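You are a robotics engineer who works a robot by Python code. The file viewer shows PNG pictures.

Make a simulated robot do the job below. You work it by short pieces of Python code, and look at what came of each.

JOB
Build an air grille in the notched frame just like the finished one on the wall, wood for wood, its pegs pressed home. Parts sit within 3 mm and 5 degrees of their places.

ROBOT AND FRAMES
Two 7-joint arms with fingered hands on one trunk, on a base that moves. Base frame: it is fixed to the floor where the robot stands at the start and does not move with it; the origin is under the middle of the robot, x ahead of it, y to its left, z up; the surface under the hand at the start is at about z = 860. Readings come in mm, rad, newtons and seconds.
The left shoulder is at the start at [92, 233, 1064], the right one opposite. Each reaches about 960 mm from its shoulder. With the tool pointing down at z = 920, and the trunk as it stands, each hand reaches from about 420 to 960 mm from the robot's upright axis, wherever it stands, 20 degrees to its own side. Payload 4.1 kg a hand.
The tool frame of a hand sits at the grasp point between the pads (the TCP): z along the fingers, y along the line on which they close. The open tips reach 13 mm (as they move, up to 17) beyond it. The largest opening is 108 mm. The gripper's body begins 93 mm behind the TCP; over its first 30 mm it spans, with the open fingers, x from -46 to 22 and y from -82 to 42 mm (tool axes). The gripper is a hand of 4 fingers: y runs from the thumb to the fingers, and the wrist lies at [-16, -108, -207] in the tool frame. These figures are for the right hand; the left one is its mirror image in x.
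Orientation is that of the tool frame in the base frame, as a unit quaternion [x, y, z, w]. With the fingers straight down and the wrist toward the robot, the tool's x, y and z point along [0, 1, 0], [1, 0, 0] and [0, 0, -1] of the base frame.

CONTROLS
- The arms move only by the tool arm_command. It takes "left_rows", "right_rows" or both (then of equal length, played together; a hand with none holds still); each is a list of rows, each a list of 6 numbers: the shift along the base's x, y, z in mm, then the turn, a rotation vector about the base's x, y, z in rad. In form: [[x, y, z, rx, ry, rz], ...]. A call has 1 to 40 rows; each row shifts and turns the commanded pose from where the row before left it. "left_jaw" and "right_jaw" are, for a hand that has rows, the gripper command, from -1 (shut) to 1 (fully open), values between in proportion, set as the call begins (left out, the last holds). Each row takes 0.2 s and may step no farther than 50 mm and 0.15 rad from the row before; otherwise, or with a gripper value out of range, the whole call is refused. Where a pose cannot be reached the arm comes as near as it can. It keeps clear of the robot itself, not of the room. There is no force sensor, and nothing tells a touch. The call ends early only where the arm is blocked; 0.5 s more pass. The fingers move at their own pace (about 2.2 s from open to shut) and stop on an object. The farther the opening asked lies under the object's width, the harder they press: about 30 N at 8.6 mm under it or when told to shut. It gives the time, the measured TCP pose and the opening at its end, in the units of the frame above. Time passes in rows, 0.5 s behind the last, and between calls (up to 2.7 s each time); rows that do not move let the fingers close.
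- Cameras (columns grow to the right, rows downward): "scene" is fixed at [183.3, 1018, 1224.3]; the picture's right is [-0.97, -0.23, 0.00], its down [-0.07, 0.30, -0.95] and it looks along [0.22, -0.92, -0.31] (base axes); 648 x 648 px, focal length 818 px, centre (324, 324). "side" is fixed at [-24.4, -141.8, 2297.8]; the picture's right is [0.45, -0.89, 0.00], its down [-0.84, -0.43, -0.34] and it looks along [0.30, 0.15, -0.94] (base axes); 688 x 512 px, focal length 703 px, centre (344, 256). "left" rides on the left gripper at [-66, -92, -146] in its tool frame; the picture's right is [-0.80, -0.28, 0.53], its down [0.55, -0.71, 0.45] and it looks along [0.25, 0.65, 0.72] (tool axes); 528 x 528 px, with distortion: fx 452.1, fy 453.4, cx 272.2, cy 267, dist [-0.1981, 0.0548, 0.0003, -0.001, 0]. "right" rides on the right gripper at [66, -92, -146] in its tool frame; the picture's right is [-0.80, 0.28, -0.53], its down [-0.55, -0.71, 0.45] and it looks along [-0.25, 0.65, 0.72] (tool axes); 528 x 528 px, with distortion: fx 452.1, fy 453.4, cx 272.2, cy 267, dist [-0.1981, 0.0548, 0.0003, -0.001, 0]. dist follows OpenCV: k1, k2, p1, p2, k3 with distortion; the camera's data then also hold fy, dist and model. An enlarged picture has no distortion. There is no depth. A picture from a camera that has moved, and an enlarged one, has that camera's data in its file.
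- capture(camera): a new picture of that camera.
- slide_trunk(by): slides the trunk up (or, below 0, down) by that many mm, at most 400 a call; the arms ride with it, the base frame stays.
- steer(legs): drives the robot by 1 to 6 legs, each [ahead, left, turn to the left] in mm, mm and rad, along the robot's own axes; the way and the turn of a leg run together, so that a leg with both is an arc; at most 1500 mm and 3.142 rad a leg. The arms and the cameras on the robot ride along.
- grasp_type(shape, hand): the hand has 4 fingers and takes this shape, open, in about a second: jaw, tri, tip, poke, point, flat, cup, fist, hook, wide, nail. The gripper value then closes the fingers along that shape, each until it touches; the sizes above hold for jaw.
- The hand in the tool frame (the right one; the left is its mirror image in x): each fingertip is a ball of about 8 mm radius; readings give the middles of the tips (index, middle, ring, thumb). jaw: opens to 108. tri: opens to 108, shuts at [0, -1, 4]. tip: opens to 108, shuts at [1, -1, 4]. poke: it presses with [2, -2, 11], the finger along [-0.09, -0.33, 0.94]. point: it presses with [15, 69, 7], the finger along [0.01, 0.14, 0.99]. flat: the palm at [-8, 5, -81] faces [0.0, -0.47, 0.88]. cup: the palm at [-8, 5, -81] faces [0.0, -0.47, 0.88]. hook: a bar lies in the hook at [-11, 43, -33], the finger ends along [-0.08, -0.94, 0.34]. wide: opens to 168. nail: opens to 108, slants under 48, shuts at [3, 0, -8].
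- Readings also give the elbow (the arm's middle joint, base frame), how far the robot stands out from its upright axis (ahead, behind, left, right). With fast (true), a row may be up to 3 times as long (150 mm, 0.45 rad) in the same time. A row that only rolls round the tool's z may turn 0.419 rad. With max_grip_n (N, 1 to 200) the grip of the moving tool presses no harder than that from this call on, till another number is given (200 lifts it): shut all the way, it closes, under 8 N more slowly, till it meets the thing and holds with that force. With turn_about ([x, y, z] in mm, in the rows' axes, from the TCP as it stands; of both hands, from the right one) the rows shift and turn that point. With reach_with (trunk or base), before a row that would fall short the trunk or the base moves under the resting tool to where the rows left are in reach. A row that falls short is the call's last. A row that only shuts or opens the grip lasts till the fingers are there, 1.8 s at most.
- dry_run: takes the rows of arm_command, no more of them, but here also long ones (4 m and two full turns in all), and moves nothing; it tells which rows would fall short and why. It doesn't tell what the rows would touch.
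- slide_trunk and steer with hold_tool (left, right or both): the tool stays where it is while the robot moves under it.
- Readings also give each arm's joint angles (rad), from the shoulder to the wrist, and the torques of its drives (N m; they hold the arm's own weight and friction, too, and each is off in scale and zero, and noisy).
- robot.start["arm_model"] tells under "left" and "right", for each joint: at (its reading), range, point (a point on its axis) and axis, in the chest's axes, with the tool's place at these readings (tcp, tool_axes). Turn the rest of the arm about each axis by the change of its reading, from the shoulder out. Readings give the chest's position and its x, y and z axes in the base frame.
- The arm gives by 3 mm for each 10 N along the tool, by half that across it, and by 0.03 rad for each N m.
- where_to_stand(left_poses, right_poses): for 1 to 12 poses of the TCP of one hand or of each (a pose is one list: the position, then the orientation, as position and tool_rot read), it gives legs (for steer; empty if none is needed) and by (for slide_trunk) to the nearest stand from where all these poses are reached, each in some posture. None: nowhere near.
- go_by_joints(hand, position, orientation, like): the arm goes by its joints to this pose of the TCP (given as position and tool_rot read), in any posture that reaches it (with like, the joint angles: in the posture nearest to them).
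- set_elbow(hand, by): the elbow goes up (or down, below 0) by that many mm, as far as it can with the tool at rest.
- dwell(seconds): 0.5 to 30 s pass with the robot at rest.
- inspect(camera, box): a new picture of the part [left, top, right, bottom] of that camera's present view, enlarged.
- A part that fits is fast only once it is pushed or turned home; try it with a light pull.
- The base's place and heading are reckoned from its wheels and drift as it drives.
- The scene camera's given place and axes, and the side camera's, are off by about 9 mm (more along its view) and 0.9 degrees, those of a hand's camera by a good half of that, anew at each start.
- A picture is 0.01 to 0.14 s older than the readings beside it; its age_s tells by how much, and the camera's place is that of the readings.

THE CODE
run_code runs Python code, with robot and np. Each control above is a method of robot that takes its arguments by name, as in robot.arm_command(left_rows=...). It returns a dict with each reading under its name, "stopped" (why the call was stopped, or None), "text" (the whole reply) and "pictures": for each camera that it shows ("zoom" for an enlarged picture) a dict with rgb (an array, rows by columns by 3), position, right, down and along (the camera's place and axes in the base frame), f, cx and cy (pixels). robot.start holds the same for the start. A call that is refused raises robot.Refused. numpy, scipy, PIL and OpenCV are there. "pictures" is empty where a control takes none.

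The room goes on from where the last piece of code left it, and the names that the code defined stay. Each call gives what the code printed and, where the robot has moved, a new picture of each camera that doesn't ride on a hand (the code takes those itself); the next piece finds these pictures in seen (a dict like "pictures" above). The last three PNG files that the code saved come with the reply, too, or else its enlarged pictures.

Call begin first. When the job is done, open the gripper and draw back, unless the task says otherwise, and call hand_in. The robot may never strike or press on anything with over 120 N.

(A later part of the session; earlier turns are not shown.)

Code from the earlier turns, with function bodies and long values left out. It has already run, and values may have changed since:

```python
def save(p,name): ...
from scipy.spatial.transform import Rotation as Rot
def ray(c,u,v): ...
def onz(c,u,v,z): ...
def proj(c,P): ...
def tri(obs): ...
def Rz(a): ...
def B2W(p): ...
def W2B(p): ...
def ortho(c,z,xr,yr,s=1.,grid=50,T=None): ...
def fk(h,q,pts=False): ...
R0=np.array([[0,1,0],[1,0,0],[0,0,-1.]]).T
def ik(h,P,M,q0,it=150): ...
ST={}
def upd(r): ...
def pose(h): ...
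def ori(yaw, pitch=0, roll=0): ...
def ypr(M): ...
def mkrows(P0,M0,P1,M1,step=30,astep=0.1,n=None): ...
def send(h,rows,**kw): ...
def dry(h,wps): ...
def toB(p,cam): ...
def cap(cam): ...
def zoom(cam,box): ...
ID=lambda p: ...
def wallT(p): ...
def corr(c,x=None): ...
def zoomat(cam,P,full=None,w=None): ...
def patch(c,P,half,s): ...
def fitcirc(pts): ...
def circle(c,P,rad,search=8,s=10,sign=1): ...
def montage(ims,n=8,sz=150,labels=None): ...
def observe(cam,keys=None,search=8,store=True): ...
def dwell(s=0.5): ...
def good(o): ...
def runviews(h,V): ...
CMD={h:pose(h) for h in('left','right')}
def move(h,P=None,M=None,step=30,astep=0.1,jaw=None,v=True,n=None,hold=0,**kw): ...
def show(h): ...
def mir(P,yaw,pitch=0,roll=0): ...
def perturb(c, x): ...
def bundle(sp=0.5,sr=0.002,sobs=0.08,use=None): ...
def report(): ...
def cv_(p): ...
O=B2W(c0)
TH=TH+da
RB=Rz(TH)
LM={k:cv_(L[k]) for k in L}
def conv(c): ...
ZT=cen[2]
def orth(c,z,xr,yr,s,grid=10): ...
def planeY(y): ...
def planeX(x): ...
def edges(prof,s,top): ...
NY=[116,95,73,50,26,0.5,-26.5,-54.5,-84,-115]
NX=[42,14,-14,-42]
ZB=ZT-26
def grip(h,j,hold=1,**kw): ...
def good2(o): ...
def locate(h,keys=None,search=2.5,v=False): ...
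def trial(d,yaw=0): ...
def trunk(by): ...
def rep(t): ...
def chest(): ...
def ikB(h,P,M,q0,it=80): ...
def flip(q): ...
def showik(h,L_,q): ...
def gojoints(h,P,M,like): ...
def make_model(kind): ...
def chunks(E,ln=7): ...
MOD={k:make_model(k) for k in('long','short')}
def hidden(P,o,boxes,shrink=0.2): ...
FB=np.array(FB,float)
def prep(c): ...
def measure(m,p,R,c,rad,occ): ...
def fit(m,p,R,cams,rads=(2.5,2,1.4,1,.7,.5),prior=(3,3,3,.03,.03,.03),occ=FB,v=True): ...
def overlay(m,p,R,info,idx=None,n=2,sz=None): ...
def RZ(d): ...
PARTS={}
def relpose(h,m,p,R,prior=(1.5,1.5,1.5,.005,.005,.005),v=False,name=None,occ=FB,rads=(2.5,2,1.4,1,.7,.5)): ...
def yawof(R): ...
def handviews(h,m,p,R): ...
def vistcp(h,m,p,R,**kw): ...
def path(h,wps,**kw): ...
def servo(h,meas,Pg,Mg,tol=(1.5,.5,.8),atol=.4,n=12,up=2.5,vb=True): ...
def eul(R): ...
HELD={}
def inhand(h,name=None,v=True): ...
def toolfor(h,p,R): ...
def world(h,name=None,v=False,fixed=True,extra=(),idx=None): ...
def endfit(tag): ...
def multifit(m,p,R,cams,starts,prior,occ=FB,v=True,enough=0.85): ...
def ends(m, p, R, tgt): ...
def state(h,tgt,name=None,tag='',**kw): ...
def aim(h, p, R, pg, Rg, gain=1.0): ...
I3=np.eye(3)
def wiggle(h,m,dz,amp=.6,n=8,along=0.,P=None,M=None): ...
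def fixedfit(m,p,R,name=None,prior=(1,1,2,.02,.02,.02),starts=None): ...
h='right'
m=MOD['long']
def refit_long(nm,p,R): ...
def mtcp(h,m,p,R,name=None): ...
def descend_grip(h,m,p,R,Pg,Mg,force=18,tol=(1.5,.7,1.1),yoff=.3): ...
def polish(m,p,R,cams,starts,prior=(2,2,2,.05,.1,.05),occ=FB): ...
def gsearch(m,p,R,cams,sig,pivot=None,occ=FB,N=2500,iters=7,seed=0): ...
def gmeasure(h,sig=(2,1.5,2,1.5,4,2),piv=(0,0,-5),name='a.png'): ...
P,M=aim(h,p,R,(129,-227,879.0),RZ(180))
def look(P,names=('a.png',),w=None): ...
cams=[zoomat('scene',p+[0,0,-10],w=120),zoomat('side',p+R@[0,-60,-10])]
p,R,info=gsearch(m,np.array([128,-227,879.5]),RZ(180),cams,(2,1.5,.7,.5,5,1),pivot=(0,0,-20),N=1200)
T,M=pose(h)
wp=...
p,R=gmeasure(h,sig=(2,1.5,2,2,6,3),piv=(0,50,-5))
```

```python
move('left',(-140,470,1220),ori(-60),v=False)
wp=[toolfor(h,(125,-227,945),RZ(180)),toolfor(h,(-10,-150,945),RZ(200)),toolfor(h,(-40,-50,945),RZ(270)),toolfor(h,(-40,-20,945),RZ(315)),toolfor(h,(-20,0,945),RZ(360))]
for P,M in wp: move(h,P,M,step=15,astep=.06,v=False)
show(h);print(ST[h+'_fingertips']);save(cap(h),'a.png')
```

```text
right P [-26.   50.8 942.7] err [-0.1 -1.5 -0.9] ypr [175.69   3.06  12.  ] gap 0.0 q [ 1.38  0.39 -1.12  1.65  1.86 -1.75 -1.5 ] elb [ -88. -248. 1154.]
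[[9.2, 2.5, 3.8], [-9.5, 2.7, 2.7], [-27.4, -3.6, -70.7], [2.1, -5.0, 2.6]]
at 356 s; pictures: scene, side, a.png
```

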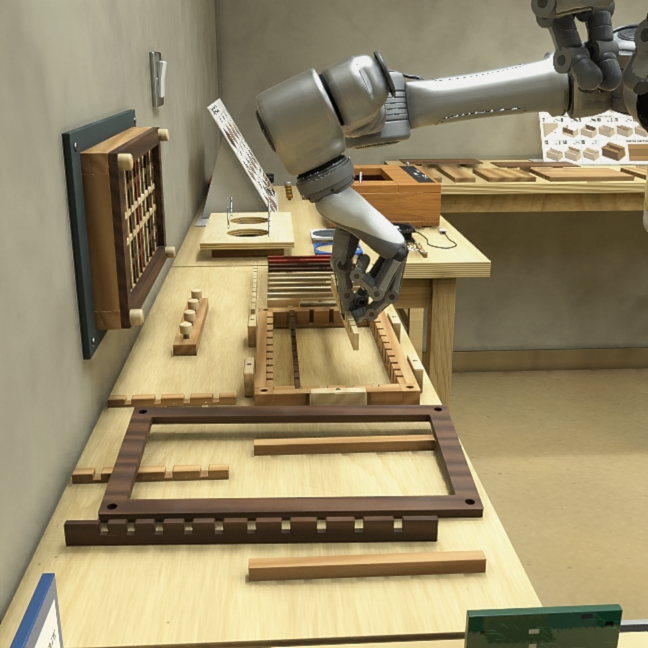

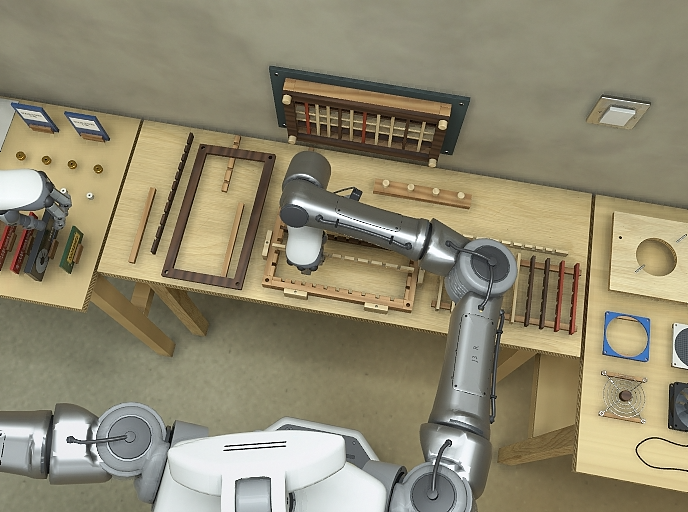

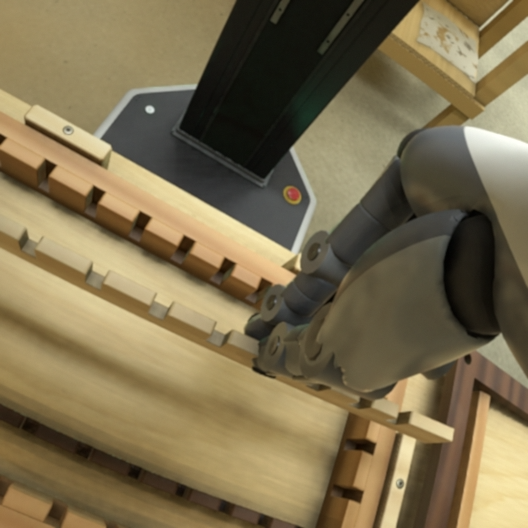

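```python
E=[]
def rect(x0,x1,y0,y1,z,i=.15):
    c=[np.array(a,float) for a in((x0+i,y0+i,z-.1),(x1-i,y0+i,z-.1),(x1-i,y1-i,z-.1),(x0+i,y1-i,z-.1))];return [(c[k],c[(k+1)%4]) for k in range(4)]
e=[-139]+[v for n in sorted(NY) for v in(n-3.5,n+3.5)]+[139]
for i in range(0,len(e),2):
    for sg in(1,-1):
        E+=rect(*sorted((sg*69,sg*77)),e[i],e[i+1],ZT)
        for y in(e[i],e[i+1]):
            if abs(y)<138: E.append((np.array([sg*69,y,ZT-20]),np.array([sg*69,y,ZT])))
e=[-69]+[v for n in sorted(NX) for v in(n-3.5,n+3.5)]+[69]
for i in range(0,len(e),2):
    for sg in(1,-1):
        E+=rect(e[i],e[i+1],*sorted((sg*139,sg*147)),ZT)
        for x in(e[i],e[i+1]):
            if abs(x)<68: E.append((np.array([x,sg*139,ZT-20]),np.array([x,sg*139,ZT])))
E+=rect(-89,89,-159,159,ZT)+rect(-69,69,-139,139,ZB+.1,0)
FM=dict(boxes=FB,E=np.array(E),ch=chunks(E,9))
def placed_boxes():
    out=[FB]
    for k,(kind,p,R) in PLACED.items(): out.append(MOD[kind]['boxes']+p)
    return np.concatenate(out)
PLACED={'D2':('long',PARTS['D2'][0],I3)}
def locate(h,keys=None,search=2.5,v=False,edges=True):
    oo=[o for o in observe(h,keys,search,store=False) if good2(o)]
    T=pose(h);full=prep(cap(h));cc=corr(full);D=None;occ=placed_boxes()[len(FB):]
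    if h in HELD:
        m_,rp,rR=HELD[h];p_=T[0]+T[1]@rp;R_=T[1]@rR;b=m_['boxes'].reshape(-1,3)@R_.T+p_;occ=np.concatenate([occ,[[b.min(0)-1,b.max(0)+1]]])
    def f(x):
        r=[x/np.array([.8]*3+[.0015]*3)]
        for o in oo:
            c=perturb(corr(o['c']),x);d=np.linalg.norm(LM[o['k']]-c['position'])
            r.append((proj(c,LM[o['k']])[0]-o['uv'])*d/c['f']/(0.04 if o['k'][0]=='h' else 0.07))
        if D is not None: r.append(((proj(perturb(cc,x),D[0])-D[2])*D[1]).sum(1)/D[3]*wE)
        return np.concatenate(r)
    x=np.zeros(6)
    for rad in((None,2,1.2,.8) if edges and len(oo)<4 else (None,)):
        if rad:
            Ms=measure(FM,np.zeros(3),I3,perturb(cc,x),rad,occ if len(occ) else None)
            if len(Ms)<10: break
            D=[np.array(z) for z in zip(*Ms)];w0=D[4]/.45
        for it in range(4):
            if D is not None:
                r=((proj(perturb(cc,x),D[0])-D[2])*D[1]).sum(1)/D[3];wE=w0/np.sqrt(1+(r/max(.2,rad/4))**2)
            r0=f(x);J=np.array([(f(x+e*1e-5)-r0)/1e-5 for e in np.eye(6)]).T
            x=x-np.linalg.lstsq(J,r0,rcond=None)[0]
    if v: print('  loc',[o['k'] for o in oo],x[:3],np.degrees(x[3:]),'edges',None if D is None else (len(D[0]),np.median(np.abs(r)).round(2)))
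    return T[0]+x[:3],Rot.from_rotvec(x[3:]).as_matrix()@T[1],x,len(oo)
def world(h,name=None,v=False,fixed=True,idx=None,wide=False):
    m,rp,rR=HELD[h];T,M,x,nl=locate(h,v=v);p=T+M@rp;R=M@rR;occ=placed_boxes()
    cams=handviews(h,m,p,R)
    for c in cams: c['dx']=x
    if fixed:
        if m is MOD['long']: cams+=[c for c in [zoomat('side',p+R@[0,t,-8]) for t in(90,-90)]+[zoomat('scene',p+R@[0,60,-8],w=130)] if c]
        else: cams+=[c for c in [zoomat('side',p+R@[0,0,-8],w=130),zoomat('scene',p+R@[0,0,-8],w=180)] if c]
    p0,R0_=p,R
    p,R,info=multifit(m,p,R,cams,[(0,)*6],(2,2,2,.05,.05,.05),v=v,occ=occ)
    if wide or info['inl']<.68*np.sum(info['n']) or info['med']>.15 or info['inl']<.8*LASTN.get(h,0):
        o=gsearch(m,p0,R0_,cams,(1.5,1.5,1.5,1.2,3,1.5) if m is MOD['long'] else (1.5,1.5,1.5,3,2,2),pivot=rR.T@([0,0,3]-rp),N=1200,occ=occ)
        if v: print('  wide',o[0],eul(o[1]),o[2]['n'],o[2]['inl'])
        if o[2]['inl']>info['inl']: p,R,info=o
    LASTN[h]=info['inl']
    HELD[h]=(m,M.T@(p-T),M.T@R)
    if name: save(overlay(m,p,R,info,n=2,idx=idx),name)
    info['nl']=nl
    return p,R,info
LASTN={};HELD.pop('left',None)
P,M=toolfor(h,(14,0,925),I3);move(h,P,M,step=8,v=False)
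tgt=(14,0);p,R,e=state(h,tgt,'a.png',v=True,wide=True)
```

```text
loc ['sNR'] [2.22 0.83 0.13] [-0.08 -0.02 -0.05] edges (245, np.float64(0.29))
fit p [ 16.29  -2.25 922.75] deg [1.6  0.1  1.39] n [86, 26, 78, 134, 89] inl 329 med 0.12 sd [0.03 0.03 0.06] [0.04 0.13 0.02]
  wide [ 16.29  -2.25 922.75] [1.6  0.1  1.39] [85, 26, 78, 135, 89] 327
 across [-1.3   5.78] along -1.70 height [21.41 13.27] deg [1.6  0.1  1.39] inl 329/413 med 0.12 lm 1 cmd [  8.1  52.2 923.6]
at 357 s; pictures: scene, side, a.png
```

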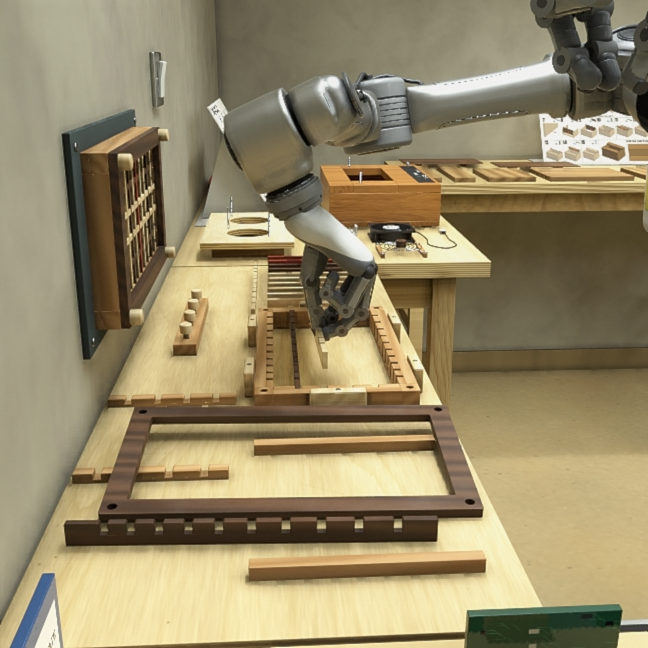

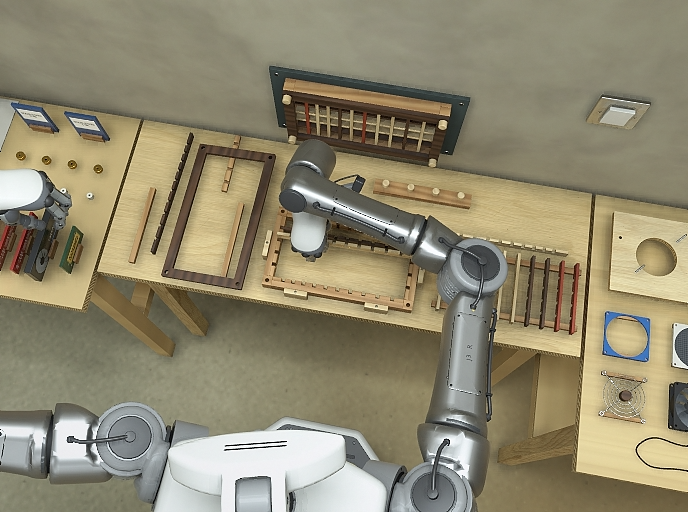

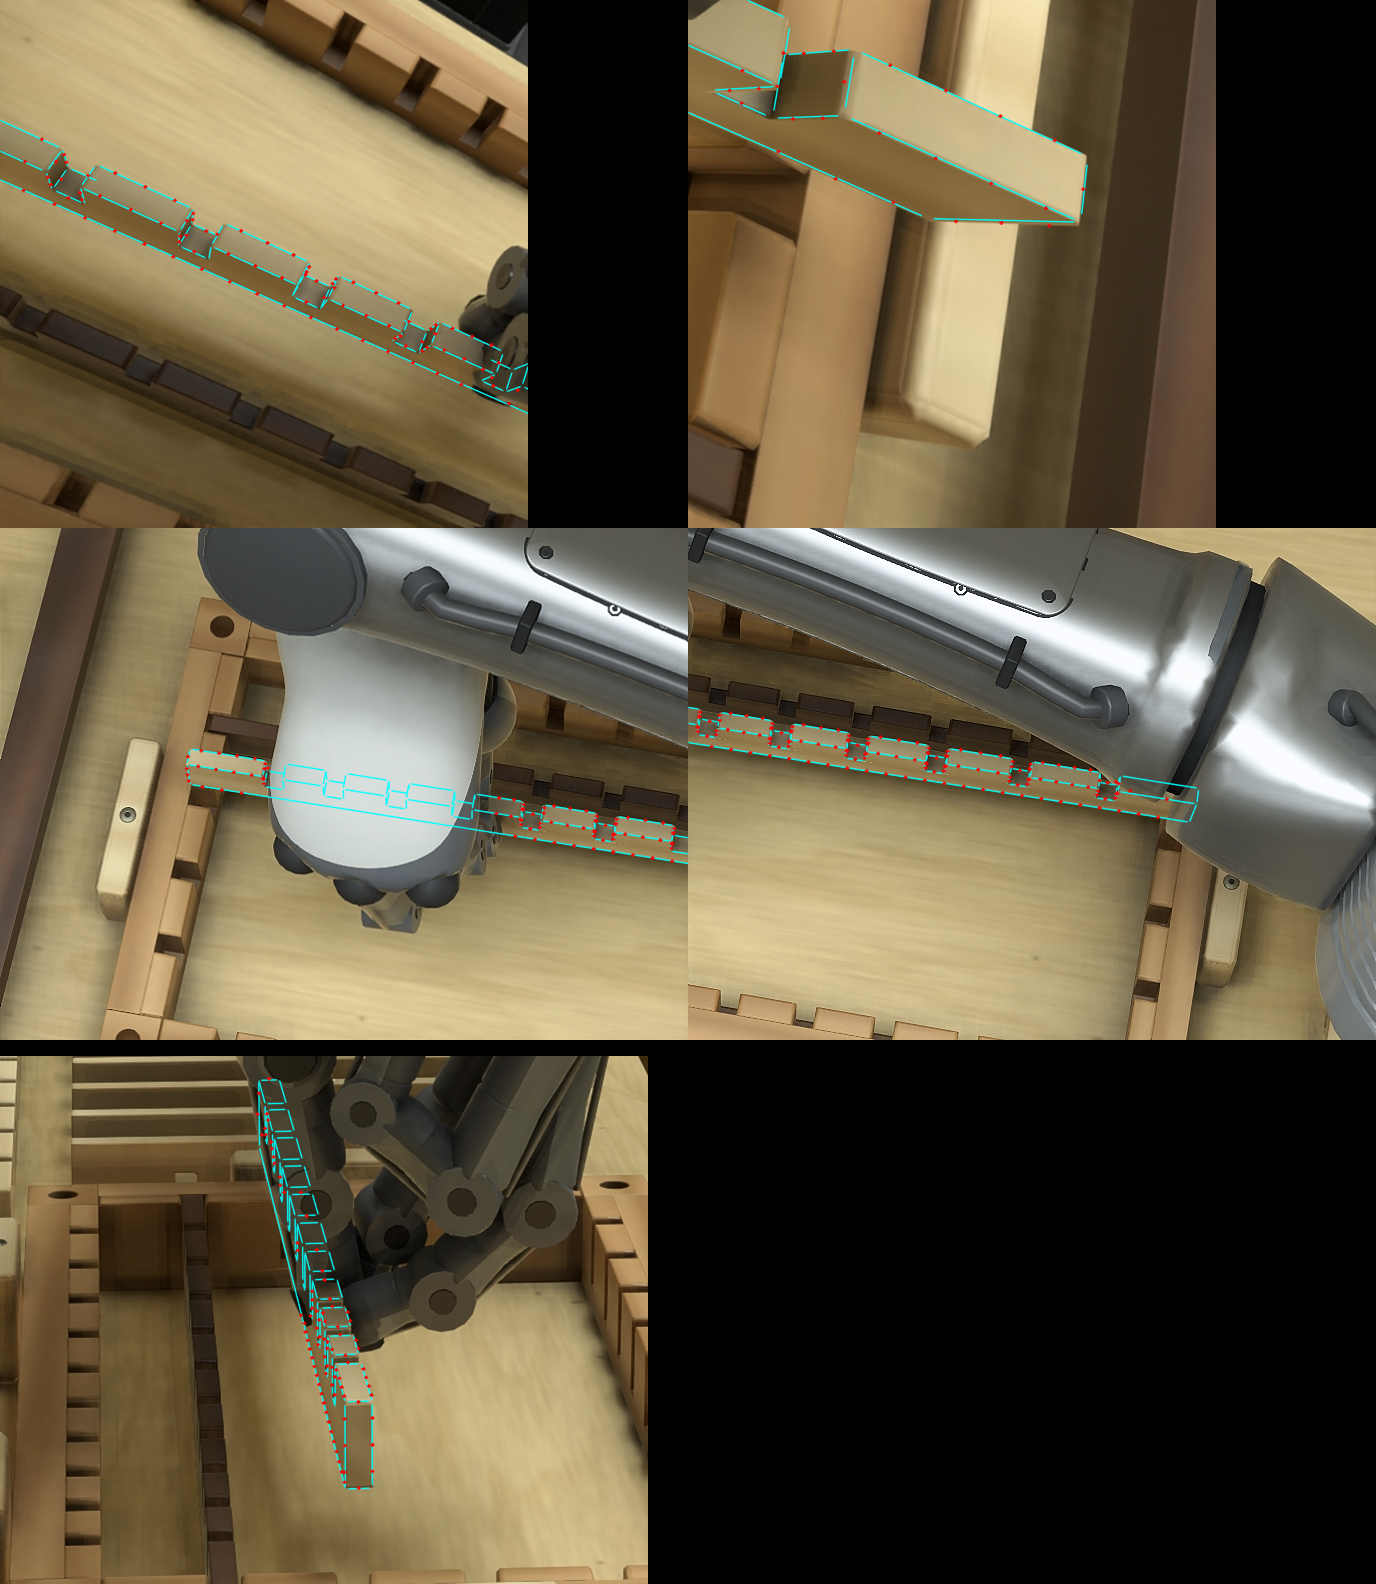

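```python
def align(h,tgt,p,R,hts=(6,2.5),n=7,tol=.8,atol=.7,hover=1.6):
    for z in hts:
        P,M=aim(h,p,R,(*tgt,ZT+20+z),I3,1. if z==hts[0] else .85);path(h,[(P,M,max(4,int(np.linalg.norm(P-CMD[h][0])/2)))]);p,R,e=state(h,tgt)
    for i in range(n):
        if np.abs(e[:,0]).max()<tol and abs(e[:,1].mean())<atol and e[:,2].max()<4.5 and abs(e[0,2]-e[1,2])<3: return p,R,e,True
        P,M=aim(h,p,R,(*tgt,ZT+20+hover),I3,.55);path(h,[(P,M,3)]);p,R,e=state(h,tgt)
    return p,R,e,False
p,R,e,ok=align(h,tgt,p,R,hts=(8,3));print(ok,HELD[h][1],eul(R0@HELD[h][2]))
```

```text
across [ 0.45 -0.25] along 0.80 height [9.56 6.56] deg [ 0.59 -0.11 -0.14] inl 298/375 med 0.13 lm 2 cmd [  7.1  54.7 912.8]
 across [ 0.36 -2.79] along -0.98 height [3.48 2.63] deg [ 0.17  0.06 -0.62] inl 304/385 med 0.12 lm 2 cmd [  7.   54.1 908. ]
 across [ 0.37 -2.1 ] along -0.61 height [2.98 0.98] deg [ 0.39 -0.06 -0.48] inl 340/407 med 0.11 lm 2 cmd [  7.3  54.7 907.1]
 across [ 0.54 -1.92] along 0.67 height [2.98 1.65] deg [ 0.26  0.35 -0.48] inl 296/387 med 0.14 lm 2 cmd [  7.5  55.1 906.7]
 across [ 0.3  -1.02] along 0.91 height [1.76 1.19] deg [ 0.11  0.61 -0.26] inl 299/384 med 0.13 lm 2 cmd [  7.6  54.7 906.2]
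 across [ 0.31 -2.86] along 0.30 height [1.87 0.83] deg [ 0.2  -0.13 -0.62] inl 307/384 med 0.12 lm 2 cmd [  7.5  54.2 906.1]
 across [ 2.04 -4.65] along 0.45 height [3.68 1.49] deg [ 0.43  0.64 -1.31] inl 322/412 med 0.11 lm 2 cmd [  8.   54.  906.2]
 across [0.07 0.38] along -0.76 height [0.48 2.13] deg [-0.32  0.53  0.06] inl 314/418 med 0.13 lm 2 cmd [  7.9  53.8 905.4]
 across [ 0.7  -0.36] along -0.18 height [1.23 0.57] deg [ 0.13  0.29 -0.21] inl 287/381 med 0.13 lm 2 cmd [  7.7  54.2 905.7]
False [50.87 -7.34  6.6 ] [   6.63   13.64 -176.58]
at 368 s; pictures: scene, side, 1586_zoom.png, 1588_zoom.png, 1590_zoom.png
```

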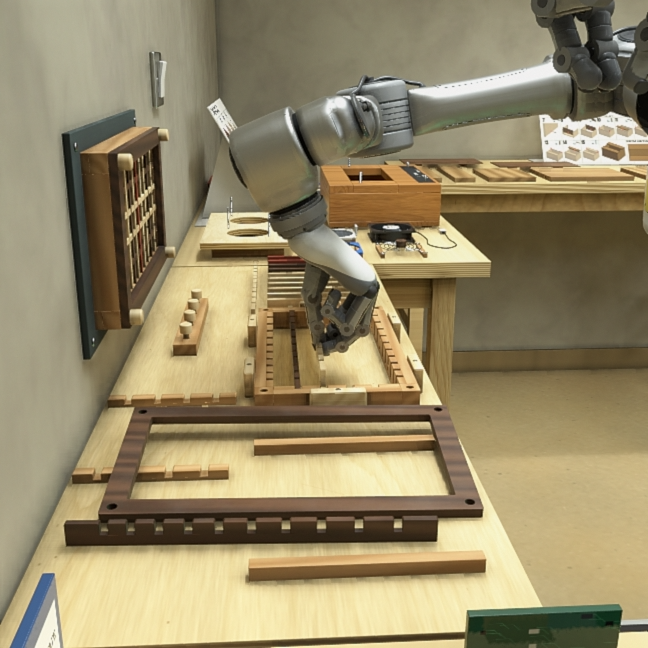

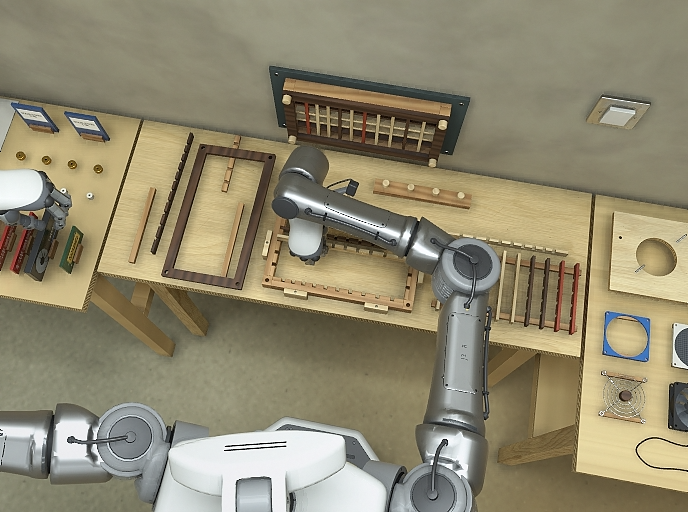

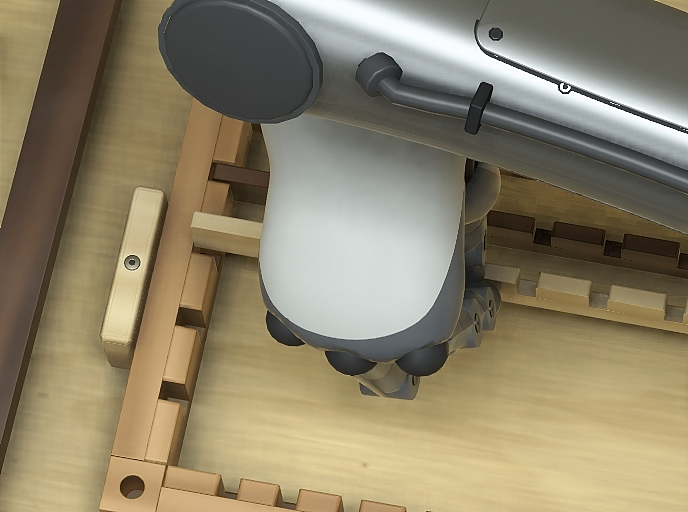

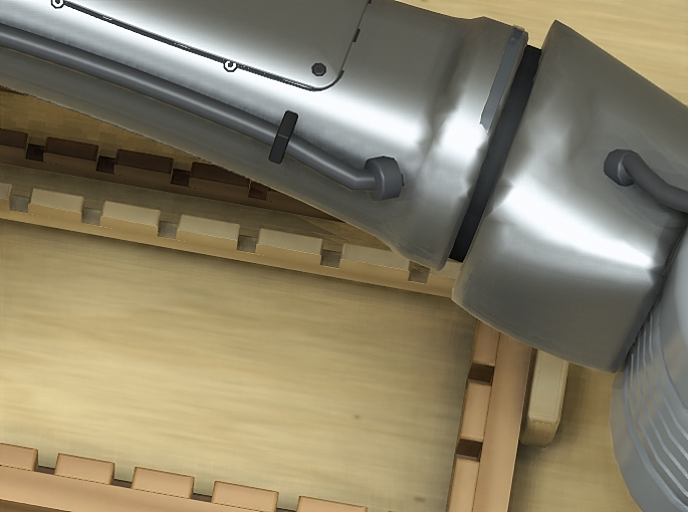

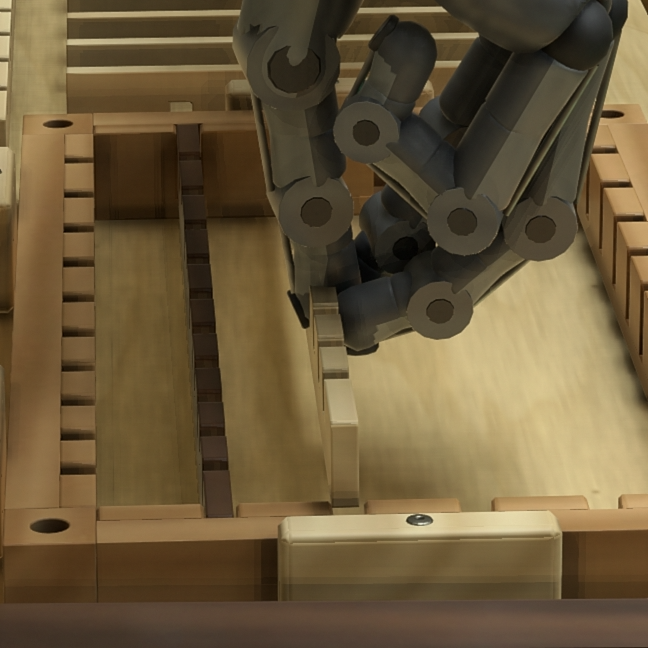

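```python
P,M=aim(h,p,R,(*tgt,p[2]),I3,.4)
wiggle(h,m,-4,P=P,M=M);p,R,e=state(h,tgt,'a.png',idx=[2,3,4,5]);print('      ',HELD[h][1],eul(R0@HELD[h][2]))
```

```text
across [ 0.13 -1.15] along -0.06 height [-2.41 -3.58] deg [ 0.23 -0.57 -0.25] inl 319/416 med 0.13 lm 2 cmd [  7.5  54.3 901.6]
       [51.18 -6.43  4.56] [   6.62   12.82 -176.7 ]
at 370 s; pictures: scene, side, a.png
```

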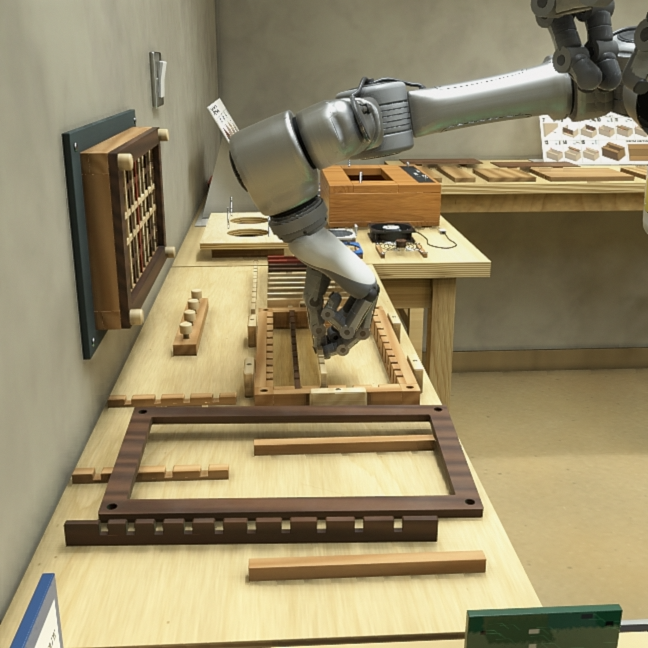

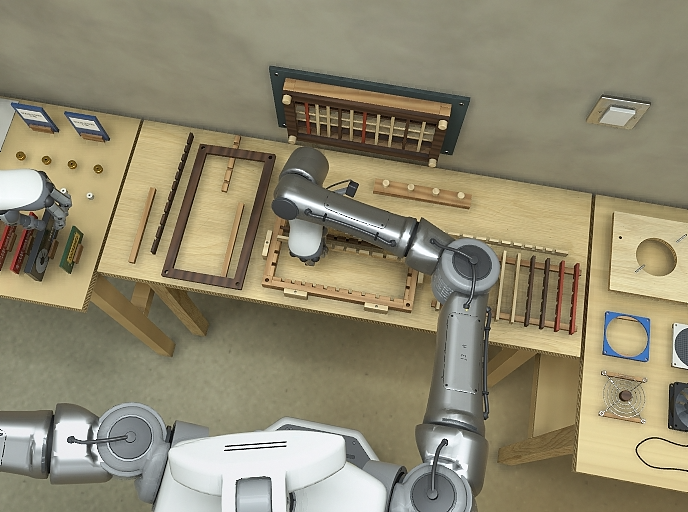

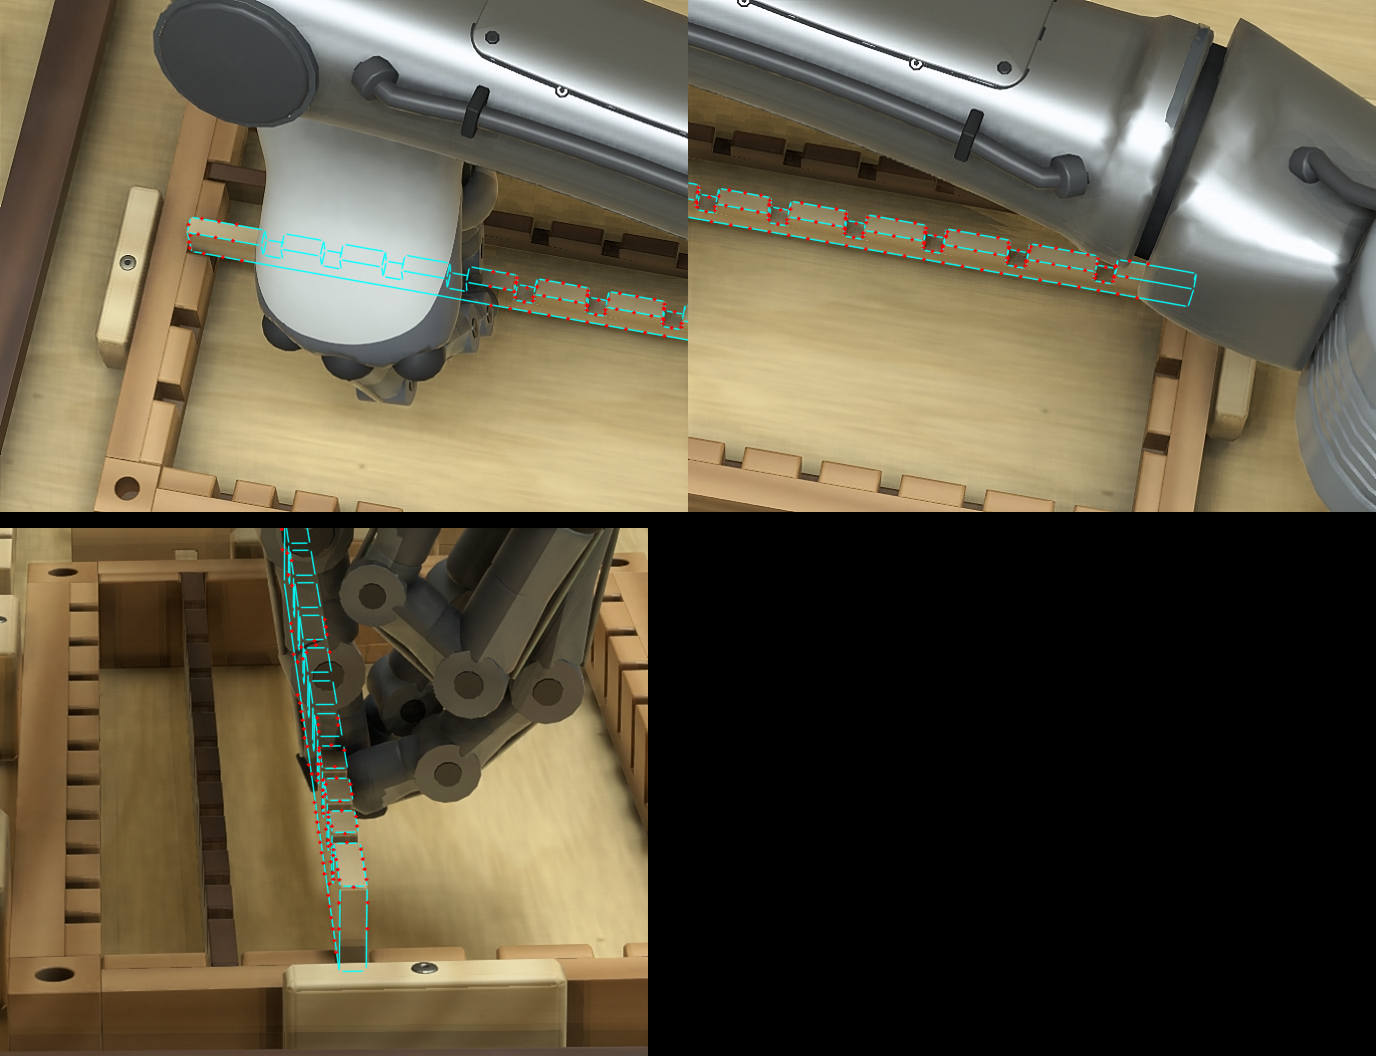

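```python
for dz in(-6,-6,-4):
    path(h,[(CMD[h][0]+[0,0,dz],None,6)]);p,R,e=state(h,tgt,'a.png',idx=[2,3,4,5]);print('      ',HELD[h][1],eul(R0@HELD[h][2]))
```

```text
across [-0.5 -0.9] along 0.24 height [-8.29 -8.74] deg [ 0.09 -0.93 -0.08] inl 290/388 med 0.12 lm 2 cmd [  7.5  54.3 895.6]
       [51.42 -7.46  4.59] [   6.52   12.23 -176.38]
 across [-1.12 -0.93] along -0.89 height [-13.77 -15.42] deg [ 0.32 -0.59  0.04] inl 293/378 med 0.12 lm 2 cmd [  7.5  54.3 889.6]
       [50.78 -8.2   6.3 ] [   6.86   12.74 -176.53]
 across [-0.81 -0.9 ] along -0.43 height [-18.87 -20.44] deg [ 0.31 -0.83 -0.02] inl 280/373 med 0.11 lm 2 cmd [  7.5  54.3 885.6]
       [51.76 -7.77  5.74] [   6.87   12.48 -176.56]
at 376 s; pictures: scene, side, a.png
```

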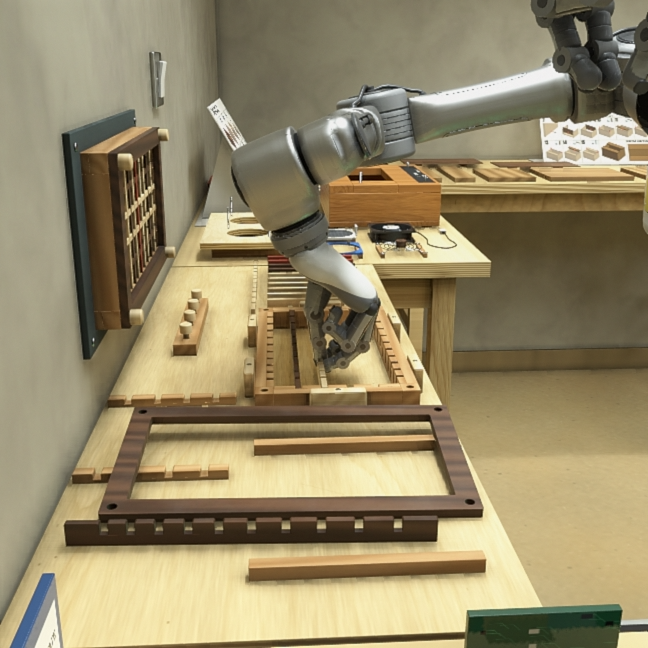

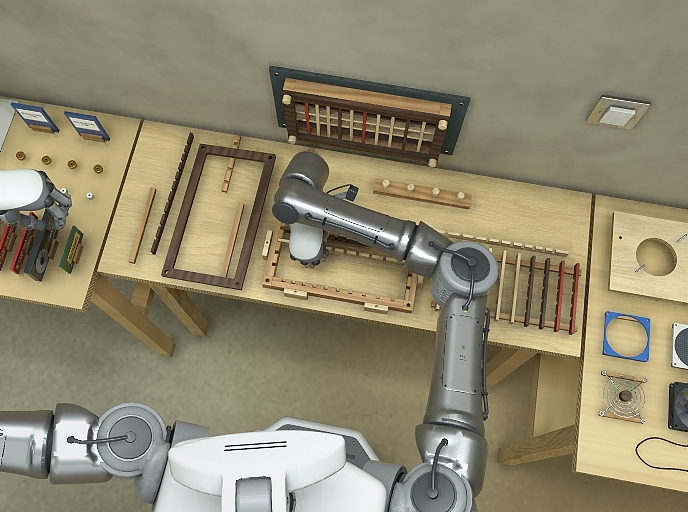

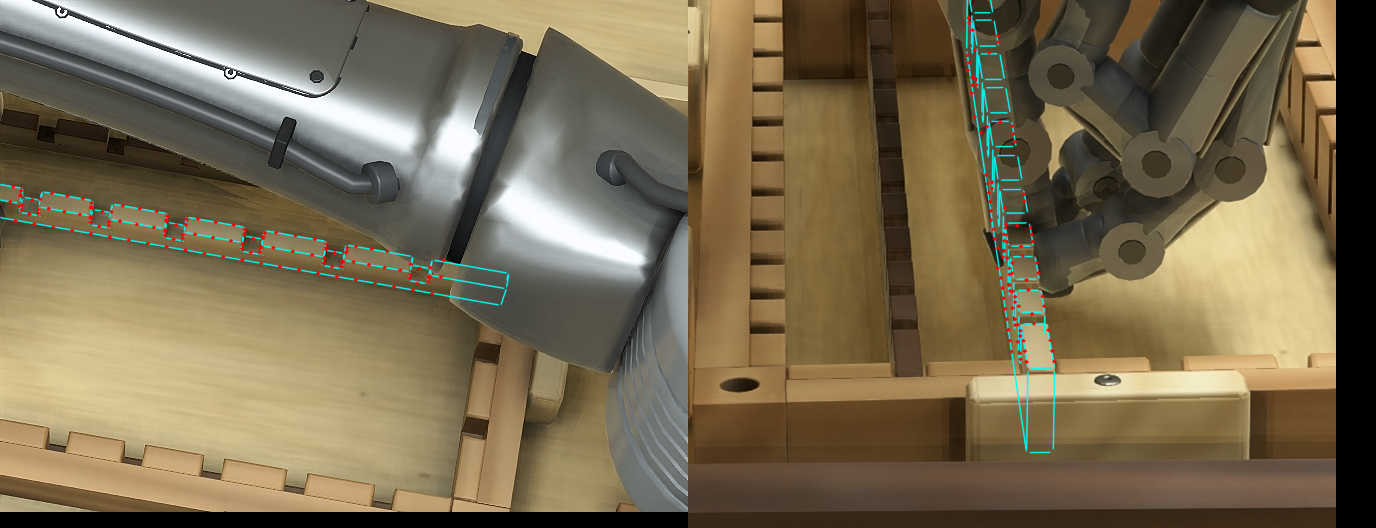

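```python
print(grip(h,-0.72,hold=5,max_grip_n=20),ST[h+'_fingertips'])
p,R,e=state(h,tgt,'a.png',wide=True);T,M,_,_=locate(h);print('slat at thumb, tool axes',M.T@(p+R@[0,50,-3]-T))
look(pose(h)[0])
```

```text
16.1 [[9.0, 15.2, 3.9], [-10.3, 15.0, 4.5], [-27.1, -6.1, -59.5], [0.5, -15.9, 3.1]]
 across [-0.72  0.17] along -0.05 height [-19.76 -20.4 ] deg [ 0.13 -1.9   0.17] inl 288/369 med 0.10 lm 2 cmd [  7.5  54.3 885.6]
slat at thumb, tool axes [ 1.19 -5.25  3.34]
at 379 s; pictures: scene, side, a.png
```

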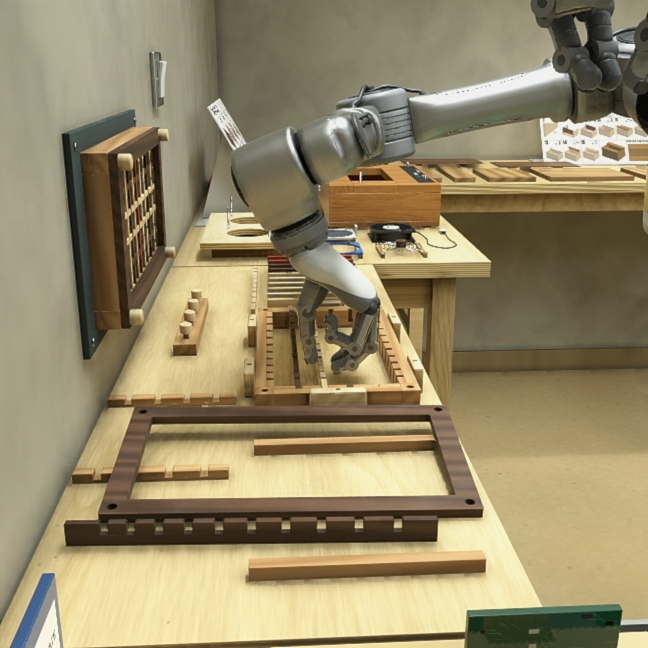

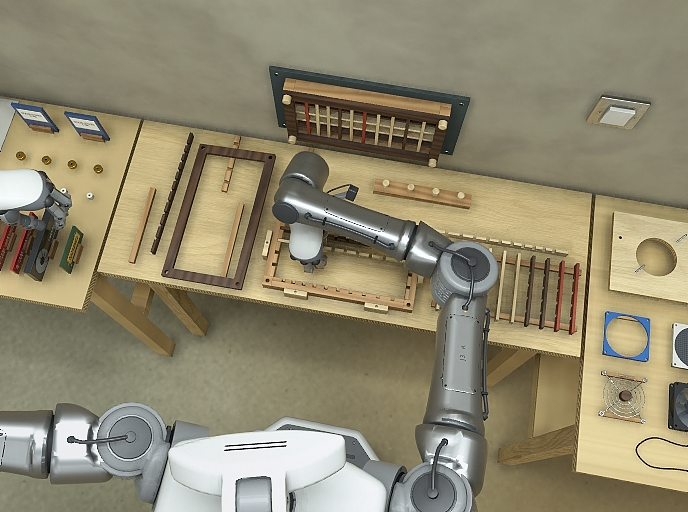

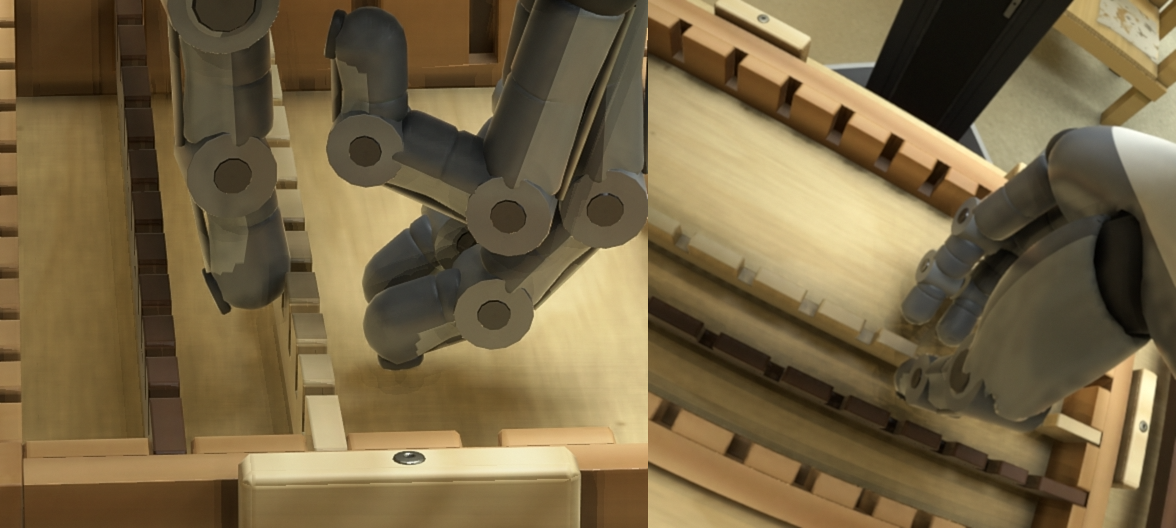

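```python
HELD.pop(h);LASTN.pop(h,None)
P,M=CMD[h];path(h,[(P+[2.5,0,0],M,3),(P+[2.5,0,18],M,6),(P+[0,0,70],M,4)])
move(h,(-30,-40,980),ori(120),v=False);move(h,(-20,-300,1020),ori(60),v=False);move(h,(-40,-480,1050),ori(50))
HOLE0={k:np.array([79*(1 if k[1]=='F' else -1),149*(1 if k[2]=='L' else -1),ZT]) for k in LM if k[0]=='h'}
def framepose(cam='side'):
    oo=[o for o in observe(cam,list(HOLE0),2.5,store=False) if o['err']<.1 and o['score']>.5]
    d=np.array([o['Q'][:2]-HOLE0[o['k']][:2] for o in oo]);P=np.array([HOLE0[o['k']][:2] for o in oo])
    A=np.concatenate([[[1,0,-p[1]],[0,1,p[0]]] for p in P]);x=np.linalg.lstsq(A,d.ravel(),rcond=None)[0]
    print('frame shift',x[:2],'deg %.3f'%np.degrees(x[2]),len(oo),'res',np.abs(A@x-d.ravel()).max().round(2));return x
fx=framepose()
PARTS['D2']=fixedfit(m,np.array([42,0,ZT]),I3);PARTS['P2']=fixedfit(m,np.array([14,0,ZT]),I3,'a.png')
p,R=refit_long('P1',*PARTS['P1'])
```

```text
right P [ -43.  -482.5 1050.1] err [-3.  -2.5  0.1] ypr [49.96  0.16 -0.2 ] gap 17.0 q [ 0.87  1.87 -0.89  1.92  2.26 -0.92 -0.71] elb [-442. -596. 1312.]
frame shift [-0.45 -0.55] deg 0.186 4 res 0.04
fit p [ 42.16  -0.77 885.39] deg [ 0.06 -0.03  0.17] n [140, 142, 169] inl 349 med 0.10 sd [0.03 0.04 0.06] [0.05 0.12 0.02]
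fit p [ 13.61  -0.14 884.92] deg [ 0.08 -0.43  0.21] n [139, 138, 159] inl 346 med 0.09 sd [0.03 0.03 0.06] [0.04 0.12 0.02]
fit p [  97.35 -322.21  879.4 ] deg [   0.01    0.12 -179.84] n [147, 144] inl 247 med 0.04 sd [0.03 0.03 0.02] [0.03 0.11 0.02]
at 390 s; pictures: scene, side, a.png
```

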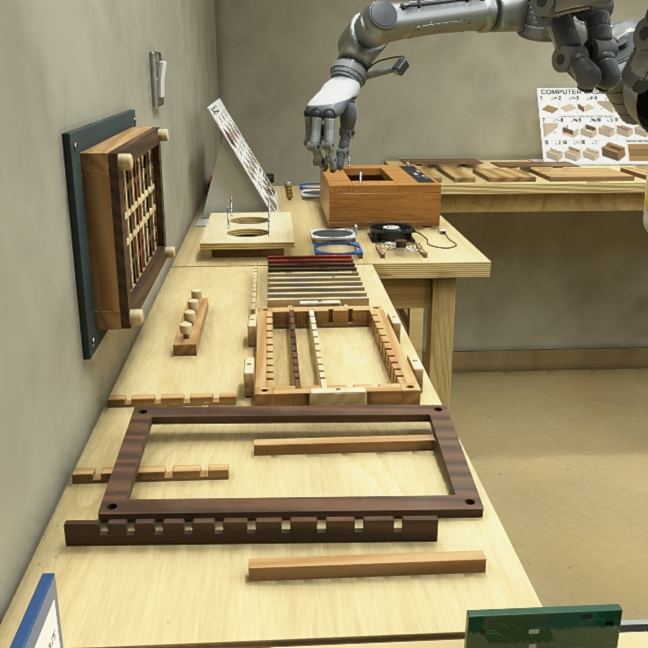

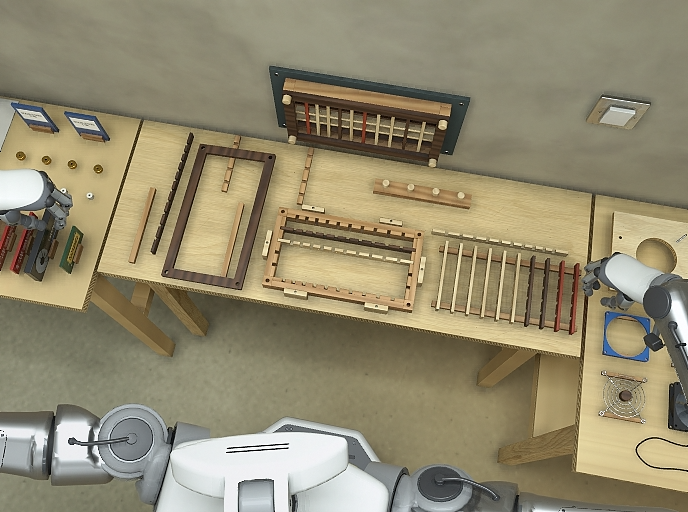

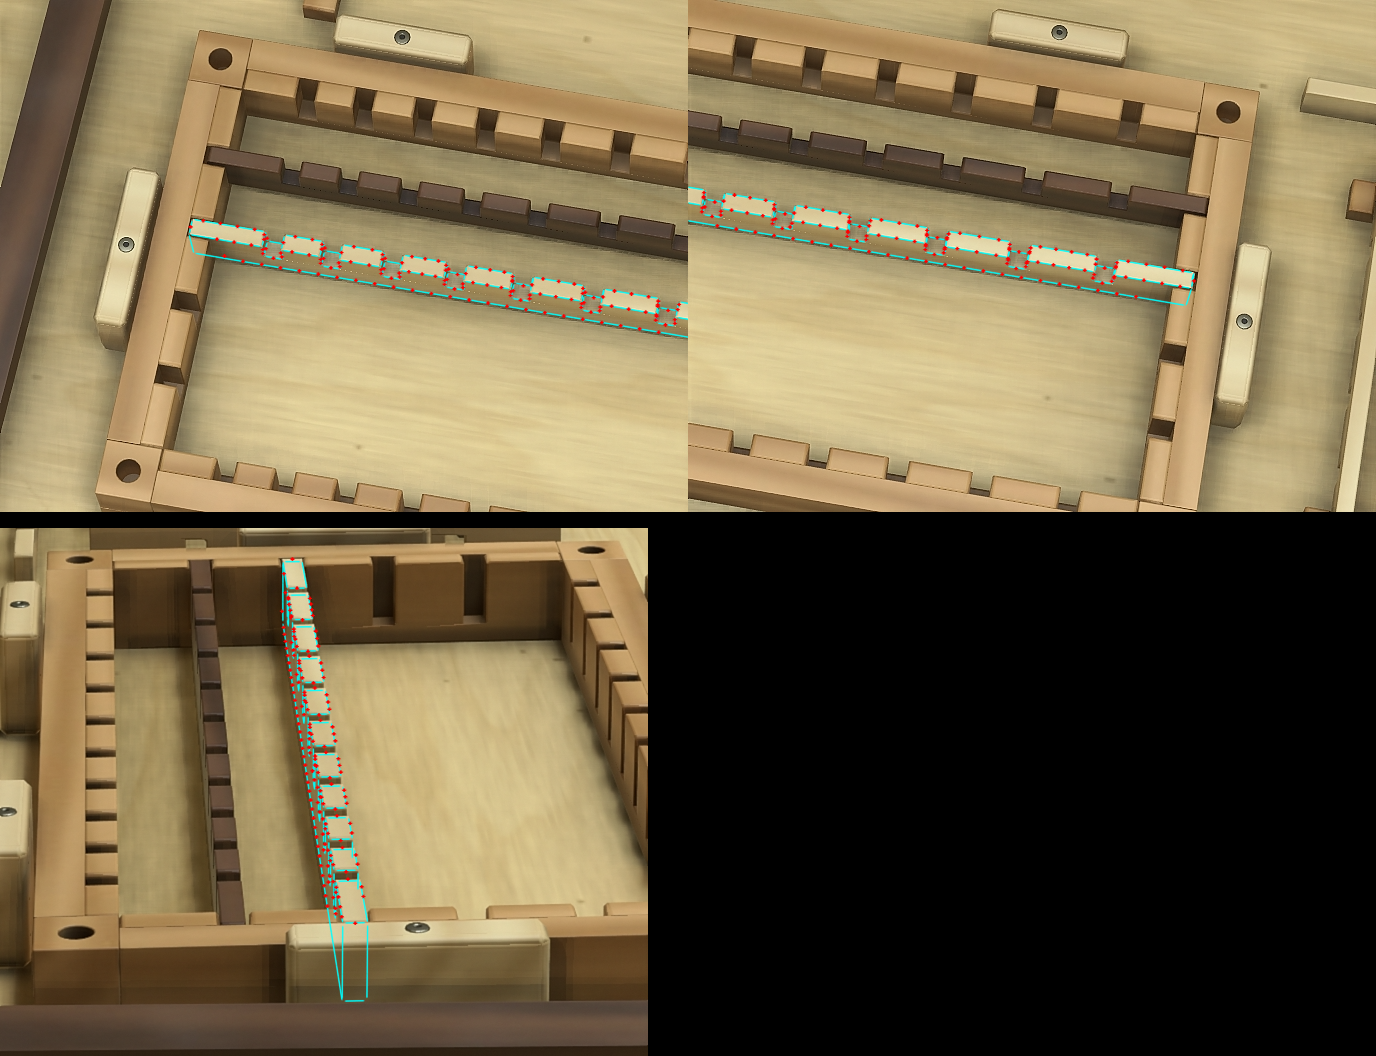

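```python
def rebase(x):
    global O,TH,RB
    Ro=Rz(x[2]);c0=np.array([x[0],x[1],0]);cv=lambda p:(np.asarray(p)-c0)@Ro
    O=B2W(c0);TH=TH+x[2];RB=Rz(TH)
    for k in LM: LM[k]=HOLE0[k].copy() if k[0]=='h' else cv(LM[k])
    for k in CMD: CMD[k]=(cv(CMD[k][0]),Ro.T@CMD[k][1])
    for k in PARTS: PARTS[k]=(cv(PARTS[k][0]),Ro.T@PARTS[k][1])
rebase(fx);framepose()
PLACED['P2']=('long',PARTS['P2'][0],I3)
print(PARTS['D2'][0],PARTS['P2'][0])
def precheck(h,m,p,R,Pg,Mg,j=-0.7,via=80):
    move(h,Pg+[0,0,via],Mg,step=20,v=False,jaw=j);move(h,Pg+[0,0,22],Mg,step=12,hold=1)
def descend_grip(h,m,p,R,Pg,Mg,force=10,tol=(1.2,.7,1.1),yoff=.3,lift=True):
    f=mtcp(h,m,p,R,'a.png');T,M=f();b=.7*(CMD[h][0]-T);assert np.abs(b).max()<4
    path(h,[(Pg+b+[0,0,14],Mg,4)]);T,M=f();b=(b+CMD[h][0]-T)/2
    path(h,[(Pg+b+[0,0,4],Mg,5),(Pg+b,Mg,4)])
    ok=servo(h,f,Pg+Mg@[0,yoff,0],Mg,tol=tol,atol=.7)
    if not ok: raise RuntimeError('not centred')
    T,M=f();HELD[h]=(m,M.T@(p-T),M.T@R);LASTN.pop(h,None)
    grip(h,-1,hold=1,max_grip_n=6);grip(h,-1,hold=2,max_grip_n=force)
    inhand(h,'a.png');print('  tips',ST[h+'_fingertips'])
    if lift:
        P,M=CMD[h];path(h,[(P+[0,0,10],M,5),(P+[0,0,30],M,4)]);inhand(h,'a.png');print('  tips',ST[h+'_fingertips'])
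p,R=PARTS['P1'];Pg=p+R@[0,-132,-1.5];Mg=ori(yawof(R)%360-180)
move(h,(40,-300,1010),ori(25),v=False)
precheck(h,m,p,R,Pg,Mg,j=-0.72)
T,M,info=vistcp(h,m,p,R,name='a.png');print(T-CMD[h][0],info['n'],info['inl'],ST[h+'_finger_gap']);save(cap(h),'b.png')
```

```text
frame shift [ 0.01 -0.02] deg 0.006 4 res 0.06
[ 42.61  -0.36 885.39] [ 14.07   0.36 884.92]
right P [  96.4 -189.9  897.9] err [-0.5  0.1 -2. ] ypr [-0.17  0.    0.  ] gap 17.0 q [ 0.98  1.   -1.18  2.06  0.64 -1.29  1.35] elb [-204. -489. 1108.]
[ 0.04  0.53 -2.43] [17, 98] 101 17.0
at 396 s; pictures: scene, side, a.png, b.png
```

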